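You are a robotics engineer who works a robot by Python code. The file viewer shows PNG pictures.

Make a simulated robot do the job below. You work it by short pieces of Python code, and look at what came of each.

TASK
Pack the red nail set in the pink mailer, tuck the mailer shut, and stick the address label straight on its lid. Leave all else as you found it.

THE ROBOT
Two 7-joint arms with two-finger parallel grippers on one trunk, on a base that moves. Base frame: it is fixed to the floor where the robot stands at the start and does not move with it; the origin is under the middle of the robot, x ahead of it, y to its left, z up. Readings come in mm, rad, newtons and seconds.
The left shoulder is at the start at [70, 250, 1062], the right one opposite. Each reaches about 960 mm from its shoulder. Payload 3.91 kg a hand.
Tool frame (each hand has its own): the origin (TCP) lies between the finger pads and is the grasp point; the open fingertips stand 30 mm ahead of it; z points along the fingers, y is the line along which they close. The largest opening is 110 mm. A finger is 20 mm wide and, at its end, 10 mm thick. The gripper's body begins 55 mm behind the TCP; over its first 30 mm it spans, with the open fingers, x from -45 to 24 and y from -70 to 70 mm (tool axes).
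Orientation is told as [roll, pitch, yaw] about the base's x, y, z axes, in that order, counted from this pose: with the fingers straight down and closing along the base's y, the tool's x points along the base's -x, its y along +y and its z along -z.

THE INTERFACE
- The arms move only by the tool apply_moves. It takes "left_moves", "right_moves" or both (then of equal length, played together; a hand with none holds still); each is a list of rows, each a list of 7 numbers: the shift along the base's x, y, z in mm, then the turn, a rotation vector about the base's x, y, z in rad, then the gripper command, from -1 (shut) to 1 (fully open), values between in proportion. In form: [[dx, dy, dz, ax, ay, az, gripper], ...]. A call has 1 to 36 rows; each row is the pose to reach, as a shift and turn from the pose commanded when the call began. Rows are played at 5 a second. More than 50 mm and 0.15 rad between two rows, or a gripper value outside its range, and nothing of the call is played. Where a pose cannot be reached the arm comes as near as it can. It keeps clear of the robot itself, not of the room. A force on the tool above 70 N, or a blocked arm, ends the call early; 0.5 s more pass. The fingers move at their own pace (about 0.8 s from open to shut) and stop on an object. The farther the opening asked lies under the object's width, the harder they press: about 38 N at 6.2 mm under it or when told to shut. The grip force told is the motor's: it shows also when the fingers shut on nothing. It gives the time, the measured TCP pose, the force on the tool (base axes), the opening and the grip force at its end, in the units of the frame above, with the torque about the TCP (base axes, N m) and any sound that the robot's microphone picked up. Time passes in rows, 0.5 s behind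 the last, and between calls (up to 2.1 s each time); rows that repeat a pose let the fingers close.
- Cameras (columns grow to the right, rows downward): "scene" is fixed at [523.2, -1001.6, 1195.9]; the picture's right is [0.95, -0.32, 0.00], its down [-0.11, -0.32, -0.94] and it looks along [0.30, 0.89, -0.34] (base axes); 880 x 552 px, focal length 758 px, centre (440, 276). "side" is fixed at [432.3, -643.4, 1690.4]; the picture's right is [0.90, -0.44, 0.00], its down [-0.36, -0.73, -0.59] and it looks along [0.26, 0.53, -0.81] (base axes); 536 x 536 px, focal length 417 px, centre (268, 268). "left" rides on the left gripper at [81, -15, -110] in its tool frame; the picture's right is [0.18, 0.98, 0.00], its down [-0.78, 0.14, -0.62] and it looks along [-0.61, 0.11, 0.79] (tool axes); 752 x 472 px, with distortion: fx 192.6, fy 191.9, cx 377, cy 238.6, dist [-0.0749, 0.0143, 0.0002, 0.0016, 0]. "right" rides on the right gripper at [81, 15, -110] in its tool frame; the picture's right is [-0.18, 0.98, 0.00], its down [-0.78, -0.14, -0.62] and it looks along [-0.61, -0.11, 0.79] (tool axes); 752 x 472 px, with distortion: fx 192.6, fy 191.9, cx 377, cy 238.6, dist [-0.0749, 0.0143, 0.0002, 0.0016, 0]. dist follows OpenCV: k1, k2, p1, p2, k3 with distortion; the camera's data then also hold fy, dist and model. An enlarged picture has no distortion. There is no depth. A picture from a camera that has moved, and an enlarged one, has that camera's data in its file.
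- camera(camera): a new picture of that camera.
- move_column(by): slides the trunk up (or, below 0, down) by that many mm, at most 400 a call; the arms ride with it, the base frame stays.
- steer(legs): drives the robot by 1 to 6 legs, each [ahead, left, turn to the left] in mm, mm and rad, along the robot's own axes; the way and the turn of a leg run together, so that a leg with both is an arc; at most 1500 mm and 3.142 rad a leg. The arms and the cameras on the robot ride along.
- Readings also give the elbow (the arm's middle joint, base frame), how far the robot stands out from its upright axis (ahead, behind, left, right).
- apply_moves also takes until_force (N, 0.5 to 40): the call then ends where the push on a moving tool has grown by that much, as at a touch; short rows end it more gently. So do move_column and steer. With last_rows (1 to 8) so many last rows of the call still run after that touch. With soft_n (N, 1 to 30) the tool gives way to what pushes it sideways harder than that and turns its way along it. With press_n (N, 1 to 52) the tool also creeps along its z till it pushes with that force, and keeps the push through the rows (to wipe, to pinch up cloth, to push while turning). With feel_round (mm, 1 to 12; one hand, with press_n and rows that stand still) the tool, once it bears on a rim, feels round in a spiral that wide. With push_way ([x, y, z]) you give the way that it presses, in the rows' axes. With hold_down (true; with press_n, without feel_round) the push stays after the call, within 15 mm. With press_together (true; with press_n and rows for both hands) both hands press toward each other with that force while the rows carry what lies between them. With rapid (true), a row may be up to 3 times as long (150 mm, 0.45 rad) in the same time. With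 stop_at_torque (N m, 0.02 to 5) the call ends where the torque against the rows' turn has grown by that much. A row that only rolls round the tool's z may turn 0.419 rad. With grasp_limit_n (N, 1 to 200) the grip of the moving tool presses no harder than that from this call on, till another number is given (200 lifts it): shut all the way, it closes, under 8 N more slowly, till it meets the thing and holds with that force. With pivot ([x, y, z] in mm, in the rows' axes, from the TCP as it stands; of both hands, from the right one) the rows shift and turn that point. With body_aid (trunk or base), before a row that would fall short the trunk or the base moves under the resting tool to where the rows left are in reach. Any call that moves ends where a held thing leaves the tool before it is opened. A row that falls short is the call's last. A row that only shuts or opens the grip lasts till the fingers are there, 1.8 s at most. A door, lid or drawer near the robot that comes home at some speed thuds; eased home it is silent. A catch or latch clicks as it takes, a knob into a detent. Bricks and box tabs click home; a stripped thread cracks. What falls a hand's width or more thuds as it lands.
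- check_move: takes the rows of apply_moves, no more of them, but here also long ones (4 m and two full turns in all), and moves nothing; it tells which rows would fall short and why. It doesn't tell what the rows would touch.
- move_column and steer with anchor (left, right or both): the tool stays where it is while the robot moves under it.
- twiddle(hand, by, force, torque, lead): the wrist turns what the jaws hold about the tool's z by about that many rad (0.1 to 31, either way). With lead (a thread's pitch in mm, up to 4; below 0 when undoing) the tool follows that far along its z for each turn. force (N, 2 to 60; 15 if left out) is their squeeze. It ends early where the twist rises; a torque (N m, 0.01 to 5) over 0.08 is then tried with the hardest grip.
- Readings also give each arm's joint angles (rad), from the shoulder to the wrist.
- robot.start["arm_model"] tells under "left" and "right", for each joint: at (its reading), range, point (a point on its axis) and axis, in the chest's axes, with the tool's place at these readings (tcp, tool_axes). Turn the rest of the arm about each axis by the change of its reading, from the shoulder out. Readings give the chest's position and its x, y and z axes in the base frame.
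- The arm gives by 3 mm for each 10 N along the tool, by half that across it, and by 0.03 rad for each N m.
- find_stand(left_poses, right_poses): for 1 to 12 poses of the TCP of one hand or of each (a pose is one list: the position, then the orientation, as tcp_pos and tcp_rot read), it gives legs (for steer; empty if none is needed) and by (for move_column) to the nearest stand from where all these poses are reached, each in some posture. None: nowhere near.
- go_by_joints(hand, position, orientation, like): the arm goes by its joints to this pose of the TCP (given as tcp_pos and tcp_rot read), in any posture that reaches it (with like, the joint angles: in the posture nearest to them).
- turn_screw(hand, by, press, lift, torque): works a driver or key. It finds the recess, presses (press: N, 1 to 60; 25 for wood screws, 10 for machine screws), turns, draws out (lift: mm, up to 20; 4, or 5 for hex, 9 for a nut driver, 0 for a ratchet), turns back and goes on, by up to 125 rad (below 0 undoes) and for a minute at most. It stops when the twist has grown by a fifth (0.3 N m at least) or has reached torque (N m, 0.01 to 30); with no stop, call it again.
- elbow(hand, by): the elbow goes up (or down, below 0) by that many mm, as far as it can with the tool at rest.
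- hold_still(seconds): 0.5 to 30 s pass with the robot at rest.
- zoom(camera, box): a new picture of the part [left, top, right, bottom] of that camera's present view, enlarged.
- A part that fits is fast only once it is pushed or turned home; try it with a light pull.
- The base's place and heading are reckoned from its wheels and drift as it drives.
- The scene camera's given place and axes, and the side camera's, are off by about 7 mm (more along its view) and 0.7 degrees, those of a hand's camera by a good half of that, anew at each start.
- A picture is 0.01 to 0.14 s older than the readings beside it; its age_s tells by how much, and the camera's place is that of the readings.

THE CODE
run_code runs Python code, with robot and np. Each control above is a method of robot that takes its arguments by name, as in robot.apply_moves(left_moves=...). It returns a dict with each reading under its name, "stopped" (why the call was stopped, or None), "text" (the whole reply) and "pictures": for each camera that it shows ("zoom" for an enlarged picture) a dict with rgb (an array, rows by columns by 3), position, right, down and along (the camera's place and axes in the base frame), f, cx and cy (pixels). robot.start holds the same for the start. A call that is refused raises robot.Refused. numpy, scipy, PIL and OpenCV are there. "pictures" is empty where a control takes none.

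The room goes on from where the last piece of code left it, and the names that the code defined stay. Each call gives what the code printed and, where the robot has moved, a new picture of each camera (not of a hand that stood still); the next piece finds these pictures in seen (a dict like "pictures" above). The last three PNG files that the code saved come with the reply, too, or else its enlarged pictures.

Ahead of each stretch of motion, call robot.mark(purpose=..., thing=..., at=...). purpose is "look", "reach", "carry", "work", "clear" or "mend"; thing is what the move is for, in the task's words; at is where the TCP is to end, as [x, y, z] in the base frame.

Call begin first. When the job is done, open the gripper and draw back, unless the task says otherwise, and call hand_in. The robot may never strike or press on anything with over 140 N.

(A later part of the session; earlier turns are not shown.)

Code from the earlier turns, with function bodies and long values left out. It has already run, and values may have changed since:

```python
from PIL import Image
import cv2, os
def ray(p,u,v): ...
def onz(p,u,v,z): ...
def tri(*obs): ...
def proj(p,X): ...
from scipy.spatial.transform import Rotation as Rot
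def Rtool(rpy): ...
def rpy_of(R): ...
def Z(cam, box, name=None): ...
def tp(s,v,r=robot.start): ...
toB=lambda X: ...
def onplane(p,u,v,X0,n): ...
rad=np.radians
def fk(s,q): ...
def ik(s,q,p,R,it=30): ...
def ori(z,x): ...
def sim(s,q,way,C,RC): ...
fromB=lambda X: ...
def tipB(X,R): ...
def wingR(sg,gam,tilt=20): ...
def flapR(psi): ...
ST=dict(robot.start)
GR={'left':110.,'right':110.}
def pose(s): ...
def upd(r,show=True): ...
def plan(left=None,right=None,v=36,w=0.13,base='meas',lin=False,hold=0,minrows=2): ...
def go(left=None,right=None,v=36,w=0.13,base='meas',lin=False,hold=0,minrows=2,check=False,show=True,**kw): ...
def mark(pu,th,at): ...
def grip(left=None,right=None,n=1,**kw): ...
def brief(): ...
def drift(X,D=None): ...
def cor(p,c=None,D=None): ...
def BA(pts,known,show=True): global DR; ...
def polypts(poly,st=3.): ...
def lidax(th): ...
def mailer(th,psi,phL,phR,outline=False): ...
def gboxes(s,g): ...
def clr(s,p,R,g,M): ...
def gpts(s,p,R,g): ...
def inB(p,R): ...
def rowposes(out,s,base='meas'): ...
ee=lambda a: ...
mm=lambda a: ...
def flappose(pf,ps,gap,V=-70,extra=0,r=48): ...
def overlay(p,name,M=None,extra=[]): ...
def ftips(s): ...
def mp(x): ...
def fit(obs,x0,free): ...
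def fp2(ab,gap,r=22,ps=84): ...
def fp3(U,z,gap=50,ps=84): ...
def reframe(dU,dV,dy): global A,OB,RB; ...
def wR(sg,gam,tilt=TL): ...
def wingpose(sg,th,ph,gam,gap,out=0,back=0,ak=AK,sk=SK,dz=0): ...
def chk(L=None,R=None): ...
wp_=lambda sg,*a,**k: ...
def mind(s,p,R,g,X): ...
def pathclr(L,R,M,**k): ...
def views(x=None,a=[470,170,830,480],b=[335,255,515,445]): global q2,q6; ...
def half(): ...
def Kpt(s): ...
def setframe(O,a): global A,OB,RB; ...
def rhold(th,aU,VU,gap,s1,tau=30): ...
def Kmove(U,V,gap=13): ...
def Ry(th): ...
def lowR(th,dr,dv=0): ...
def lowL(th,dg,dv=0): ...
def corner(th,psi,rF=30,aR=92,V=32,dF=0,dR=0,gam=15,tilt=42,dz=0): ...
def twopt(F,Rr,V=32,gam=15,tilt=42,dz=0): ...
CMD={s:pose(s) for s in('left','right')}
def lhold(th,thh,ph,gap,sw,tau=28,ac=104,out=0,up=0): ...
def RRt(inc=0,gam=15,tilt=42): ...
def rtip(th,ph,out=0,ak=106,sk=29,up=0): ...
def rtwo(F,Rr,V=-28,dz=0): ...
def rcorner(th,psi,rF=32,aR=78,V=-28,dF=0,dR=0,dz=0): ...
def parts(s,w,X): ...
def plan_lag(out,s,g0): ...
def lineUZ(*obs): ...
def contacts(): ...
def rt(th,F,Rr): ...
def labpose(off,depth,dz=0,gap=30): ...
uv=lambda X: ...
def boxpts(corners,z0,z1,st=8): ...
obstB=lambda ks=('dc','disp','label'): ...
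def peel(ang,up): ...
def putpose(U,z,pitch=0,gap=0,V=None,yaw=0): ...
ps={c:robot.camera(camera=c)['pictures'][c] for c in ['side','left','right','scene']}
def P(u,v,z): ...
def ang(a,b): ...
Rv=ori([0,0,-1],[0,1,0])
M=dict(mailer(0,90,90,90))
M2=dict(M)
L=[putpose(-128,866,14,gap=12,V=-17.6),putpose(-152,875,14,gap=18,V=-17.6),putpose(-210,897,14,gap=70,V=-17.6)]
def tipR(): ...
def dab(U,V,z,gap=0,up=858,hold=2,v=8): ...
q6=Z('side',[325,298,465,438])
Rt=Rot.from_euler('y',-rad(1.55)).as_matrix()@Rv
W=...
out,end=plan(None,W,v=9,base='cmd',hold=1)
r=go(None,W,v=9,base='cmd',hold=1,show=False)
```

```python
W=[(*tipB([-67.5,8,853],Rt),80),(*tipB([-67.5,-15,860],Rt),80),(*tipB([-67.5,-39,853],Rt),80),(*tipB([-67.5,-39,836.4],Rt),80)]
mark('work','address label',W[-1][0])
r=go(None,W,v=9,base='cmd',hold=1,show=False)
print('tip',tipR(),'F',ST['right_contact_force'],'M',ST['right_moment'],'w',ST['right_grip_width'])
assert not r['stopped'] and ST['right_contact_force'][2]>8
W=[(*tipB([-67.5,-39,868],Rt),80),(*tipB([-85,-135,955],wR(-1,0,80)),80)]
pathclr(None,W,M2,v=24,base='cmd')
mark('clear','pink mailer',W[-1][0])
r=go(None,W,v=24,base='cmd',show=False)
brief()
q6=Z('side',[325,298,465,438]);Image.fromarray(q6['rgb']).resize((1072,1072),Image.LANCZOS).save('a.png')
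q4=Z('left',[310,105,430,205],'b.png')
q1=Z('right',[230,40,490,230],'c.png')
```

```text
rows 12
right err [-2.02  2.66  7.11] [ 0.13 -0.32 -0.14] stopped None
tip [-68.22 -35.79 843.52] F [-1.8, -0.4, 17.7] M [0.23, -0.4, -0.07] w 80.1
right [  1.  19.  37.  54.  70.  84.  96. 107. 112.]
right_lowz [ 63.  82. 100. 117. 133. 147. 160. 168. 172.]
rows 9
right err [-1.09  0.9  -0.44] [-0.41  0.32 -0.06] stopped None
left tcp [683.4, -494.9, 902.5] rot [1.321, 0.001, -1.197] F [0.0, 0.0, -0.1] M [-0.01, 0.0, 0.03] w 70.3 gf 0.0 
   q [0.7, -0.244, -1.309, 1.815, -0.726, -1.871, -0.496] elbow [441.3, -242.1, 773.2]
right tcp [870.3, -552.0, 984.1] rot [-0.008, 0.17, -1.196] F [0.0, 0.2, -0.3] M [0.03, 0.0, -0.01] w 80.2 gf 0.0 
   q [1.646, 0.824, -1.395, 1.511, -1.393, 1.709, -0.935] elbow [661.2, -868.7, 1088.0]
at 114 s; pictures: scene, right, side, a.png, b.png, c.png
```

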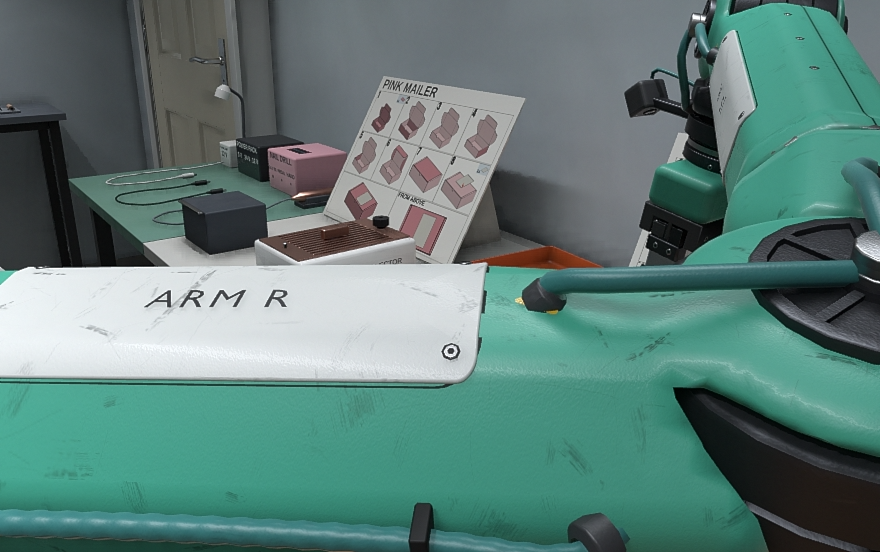

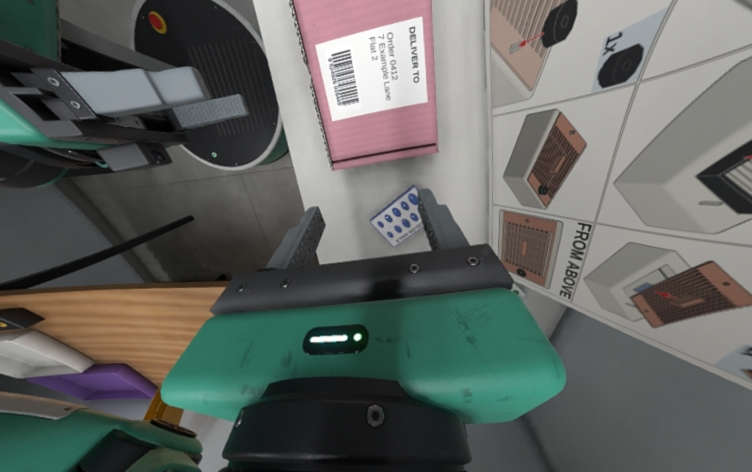

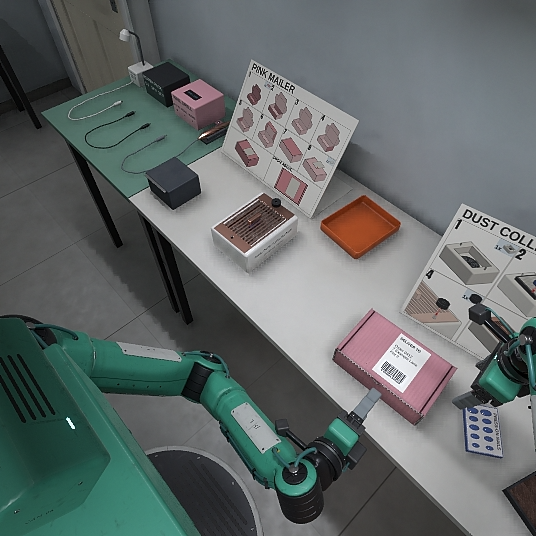

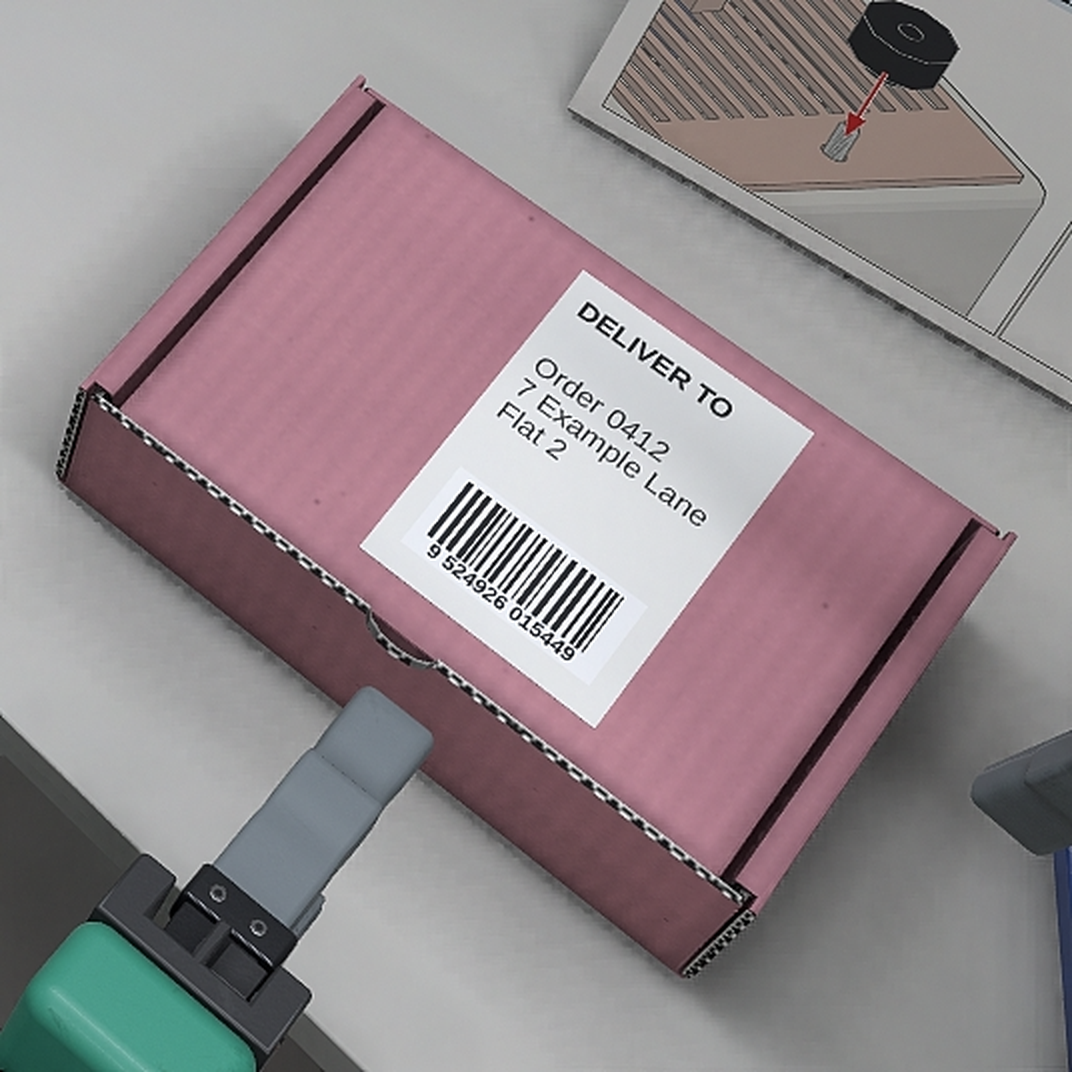

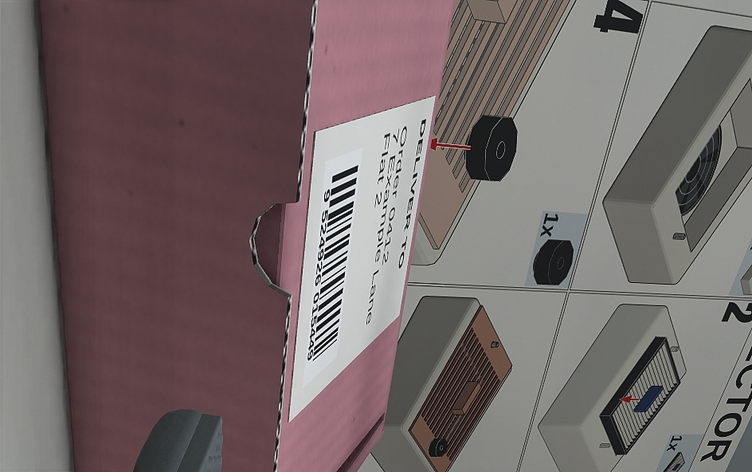

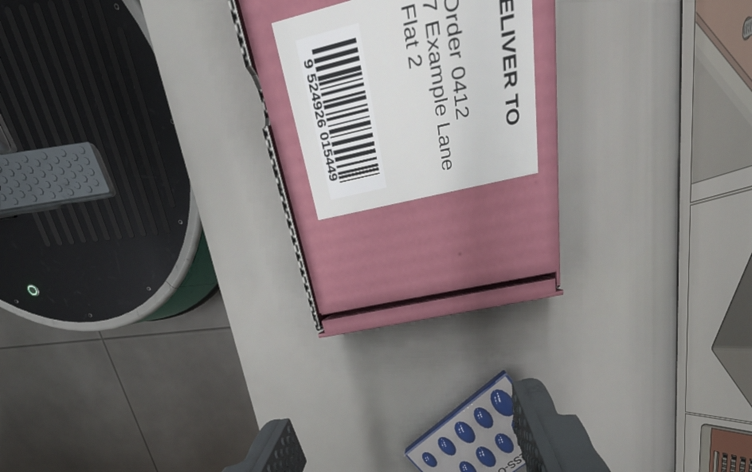

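```python
c=cor(q6)
FL,FR,BL,BR=P(360,547,843),P(595,728,843),P(583,269,845.5),P(812,432,845.5)
print(FL,FR,BL,BR,ang(FL,FR),ang(BL,BR))
print('sides',np.degrees(np.arctan2(*(BL-FL)[[1,0]])),np.degrees(np.arctan2(*(BR-FR)[[1,0]])))
bFL,bFR,bBL,bBR=P(80,387,845.5),P(756,914,845.5),P(359,75,845.5),P(1017,537,845.5)
print(bFL,bFR,bBL,bBR,ang(bFL,bFR),ang(bBL,bBR))
s0=robot.start['pictures']['side']['rgb'];s1=robot.camera(camera='side')['pictures']['side']['rgb']
Image.fromarray(np.hstack([s0,s1])).resize((1608,804),Image.LANCZOS).save('a.png')
Image.fromarray(((s0.astype(float)+s1)/2).astype(np.uint8)).resize((1072,1072),Image.LANCZOS).save('b.png')
Image.fromarray(robot.camera(camera='left')['pictures']['left']['rgb']).save('c.png')
X=np.vstack(list(M.values()))
for s in('left','right'): print(s,'clear of mailer by',mind(s,*inB(*pose(s)),GR[s],X))
```

```text
[-124.33   23.35  843.  ] [-124.35  -52.44  843.  ] [ -9.23  23.65 845.5 ] [ -9.65 -52.07 845.5 ] (np.float64(-0.01903665205778733), np.float64(75.7905320102986)) (np.float64(-0.32123554813256616), np.float64(75.72647411815194))
sides 0.1508537685018051 0.18396953940618968
[-139.56  109.75  845.5 ] [-139.74 -109.54  845.5 ] [  1.39 109.67 845.5 ] [   0.95 -110.13  845.5 ] (np.float64(-0.048030760944868744), np.float64(219.28720778273967)) (np.float64(-0.11509496513961023), np.float64(219.8085077234124))
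left clear of mailer by 79.57826654464787
right clear of mailer by 111.29456364407326
at 114 s; pictures: a.png, b.png, c.png
```

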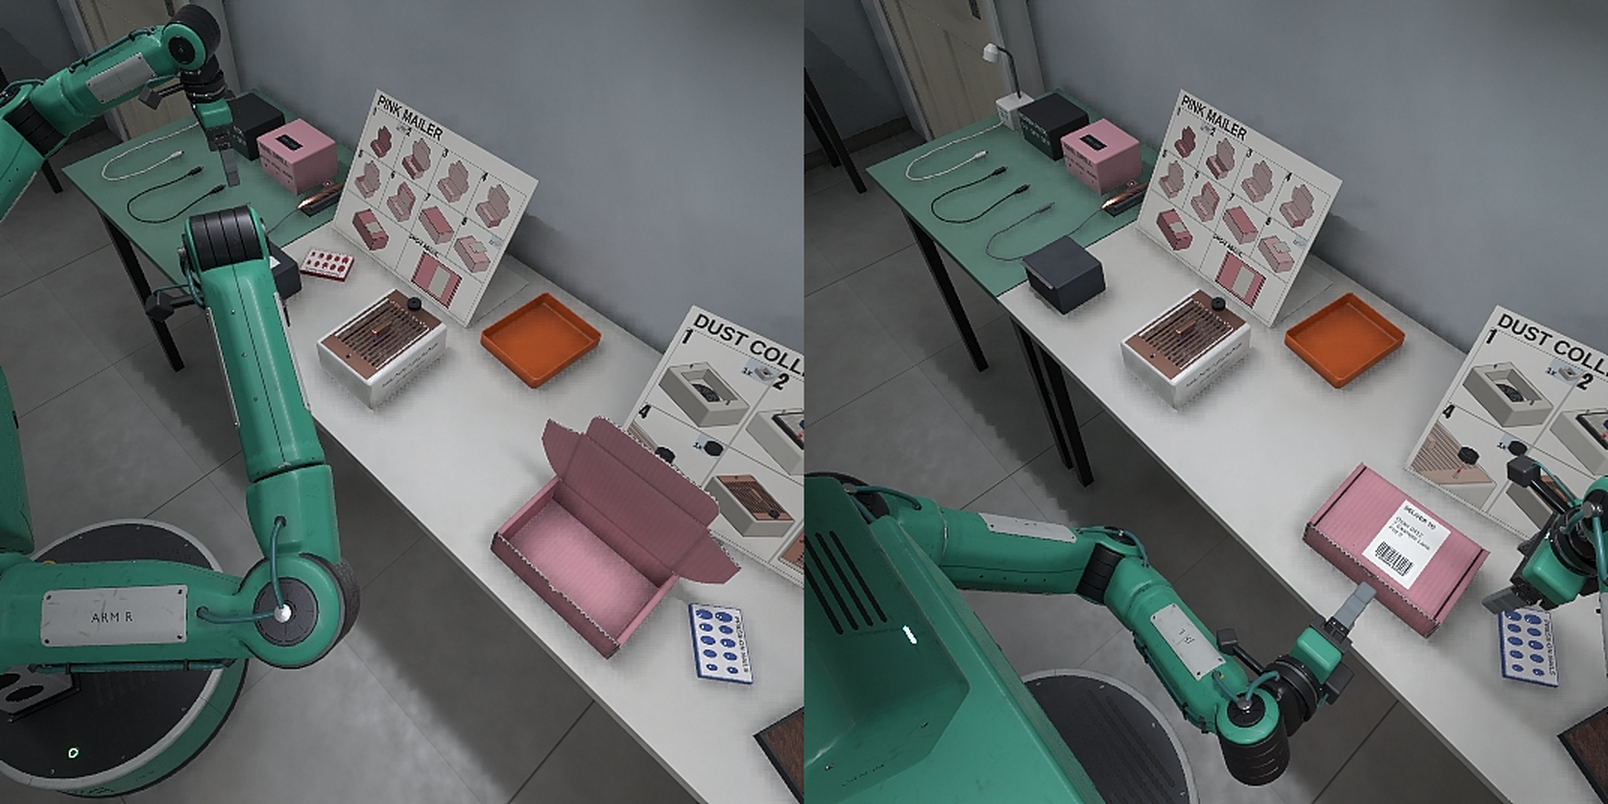

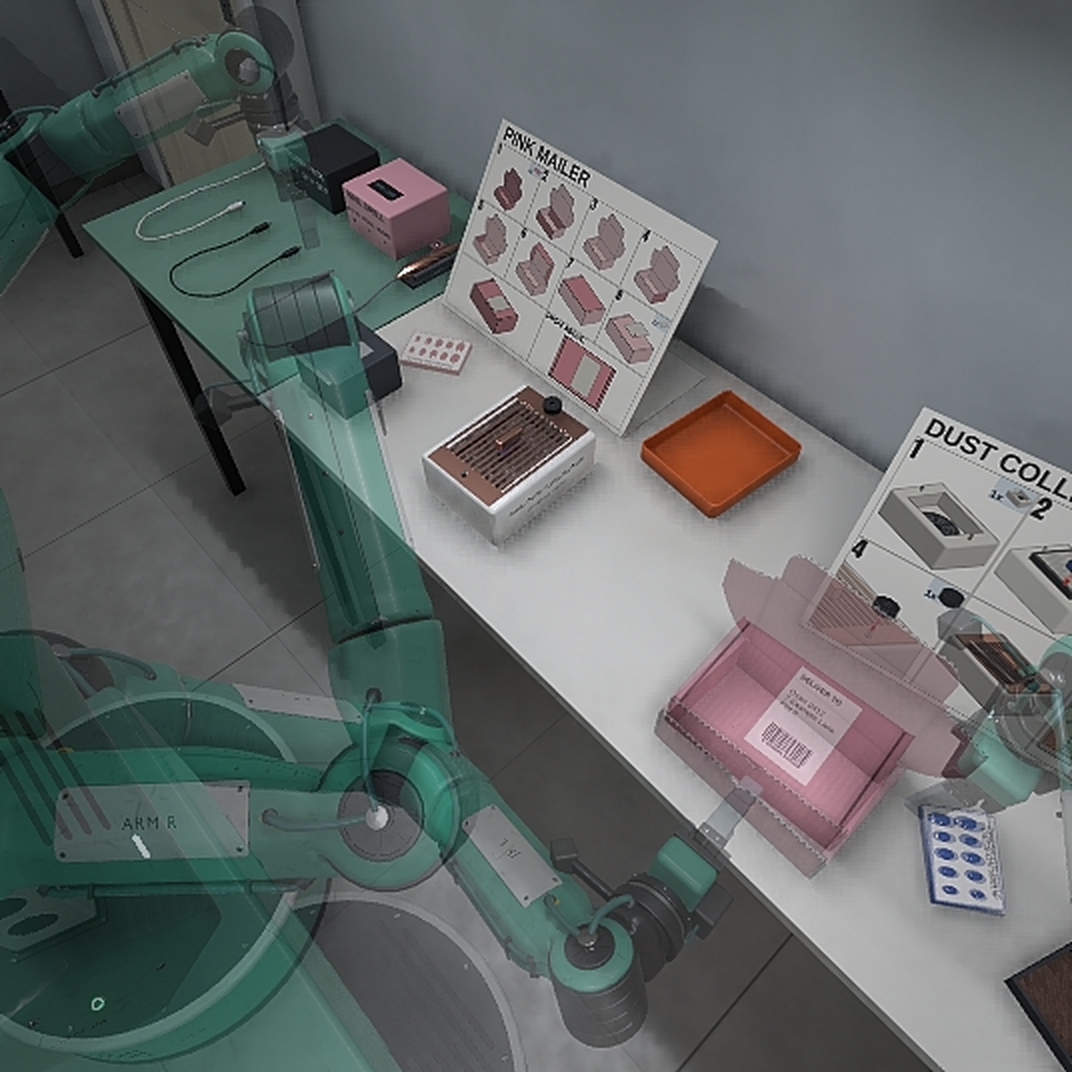

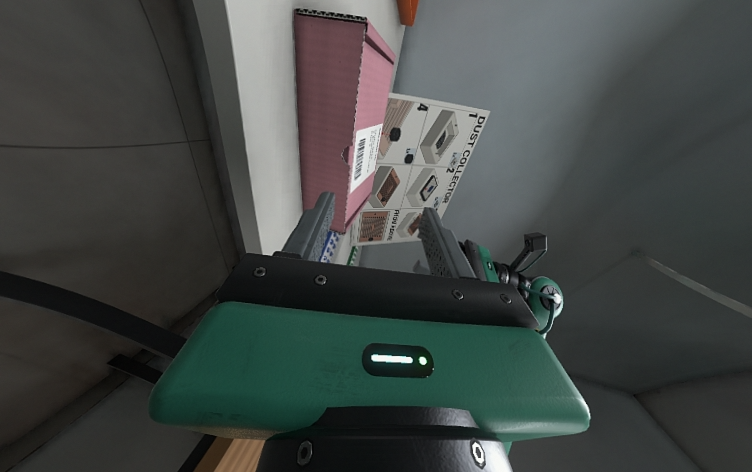

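```python
box=(450,392,514,466)
ims=[np.array(Image.fromarray(s).crop(box).resize((640,740),Image.BICUBIC)) for s in (s0,ps['side']['rgb'])]
Image.fromarray(np.hstack(ims)).save('a.png')
c=cor(ps['side'])
for s in (s0,ps['side']['rgb']):
    a=s[box[1]:box[3],box[0]:box[2]].astype(int);m=(a[...,2]-a[...,0]>25)&(a[...,2]-a[...,1]>15)
    v,u=np.nonzero(m);pts=np.array([onz(c,uu+box[0],vv+box[1],790)[:2] for uu,vv in zip(u,v)],np.float32)
    print(cv2.minAreaRect(pts))
```

```text
((923.6433715820312, -606.666015625), (98.81291198730469, 70.02420806884766), 56.41257858276367)
((919.478759765625, -607.9522094726562), (93.58456420898438, 56.49472427368164), 50.862545013427734)
at 114 s; pictures: a.png
```

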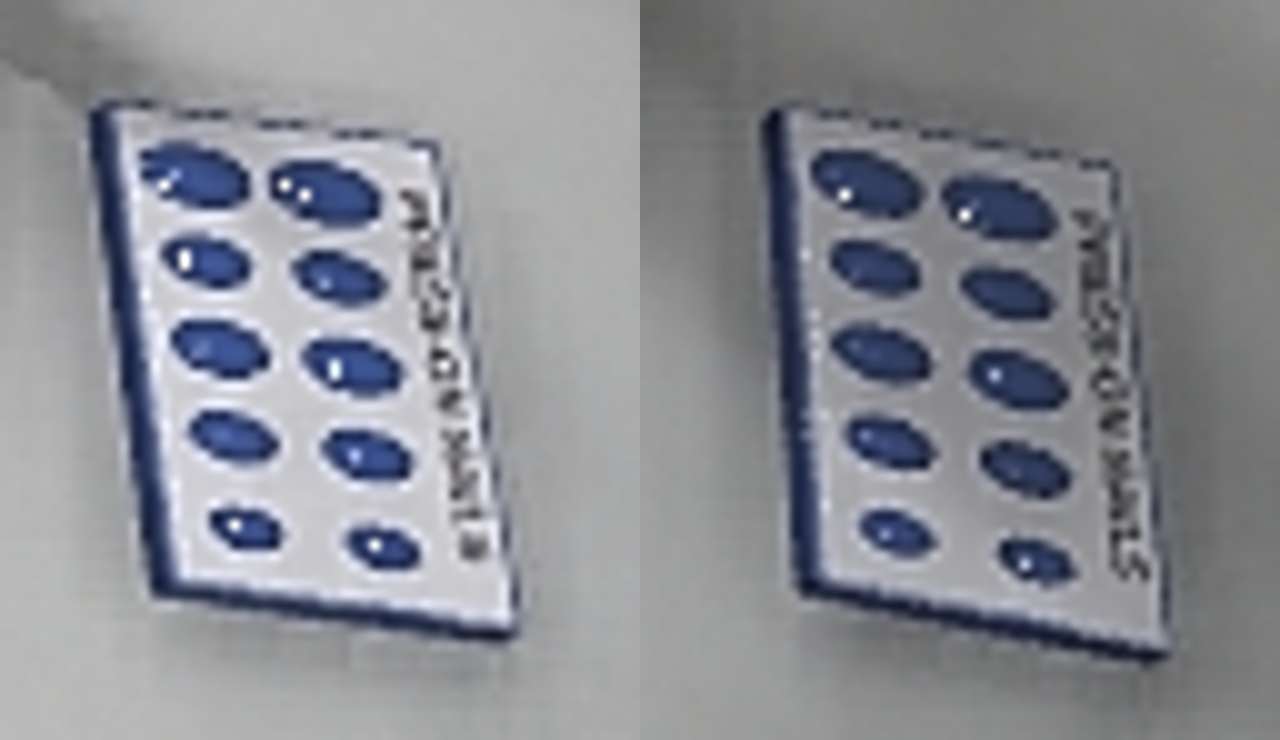

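Request:
hand_in()

```text
Handed in.
```

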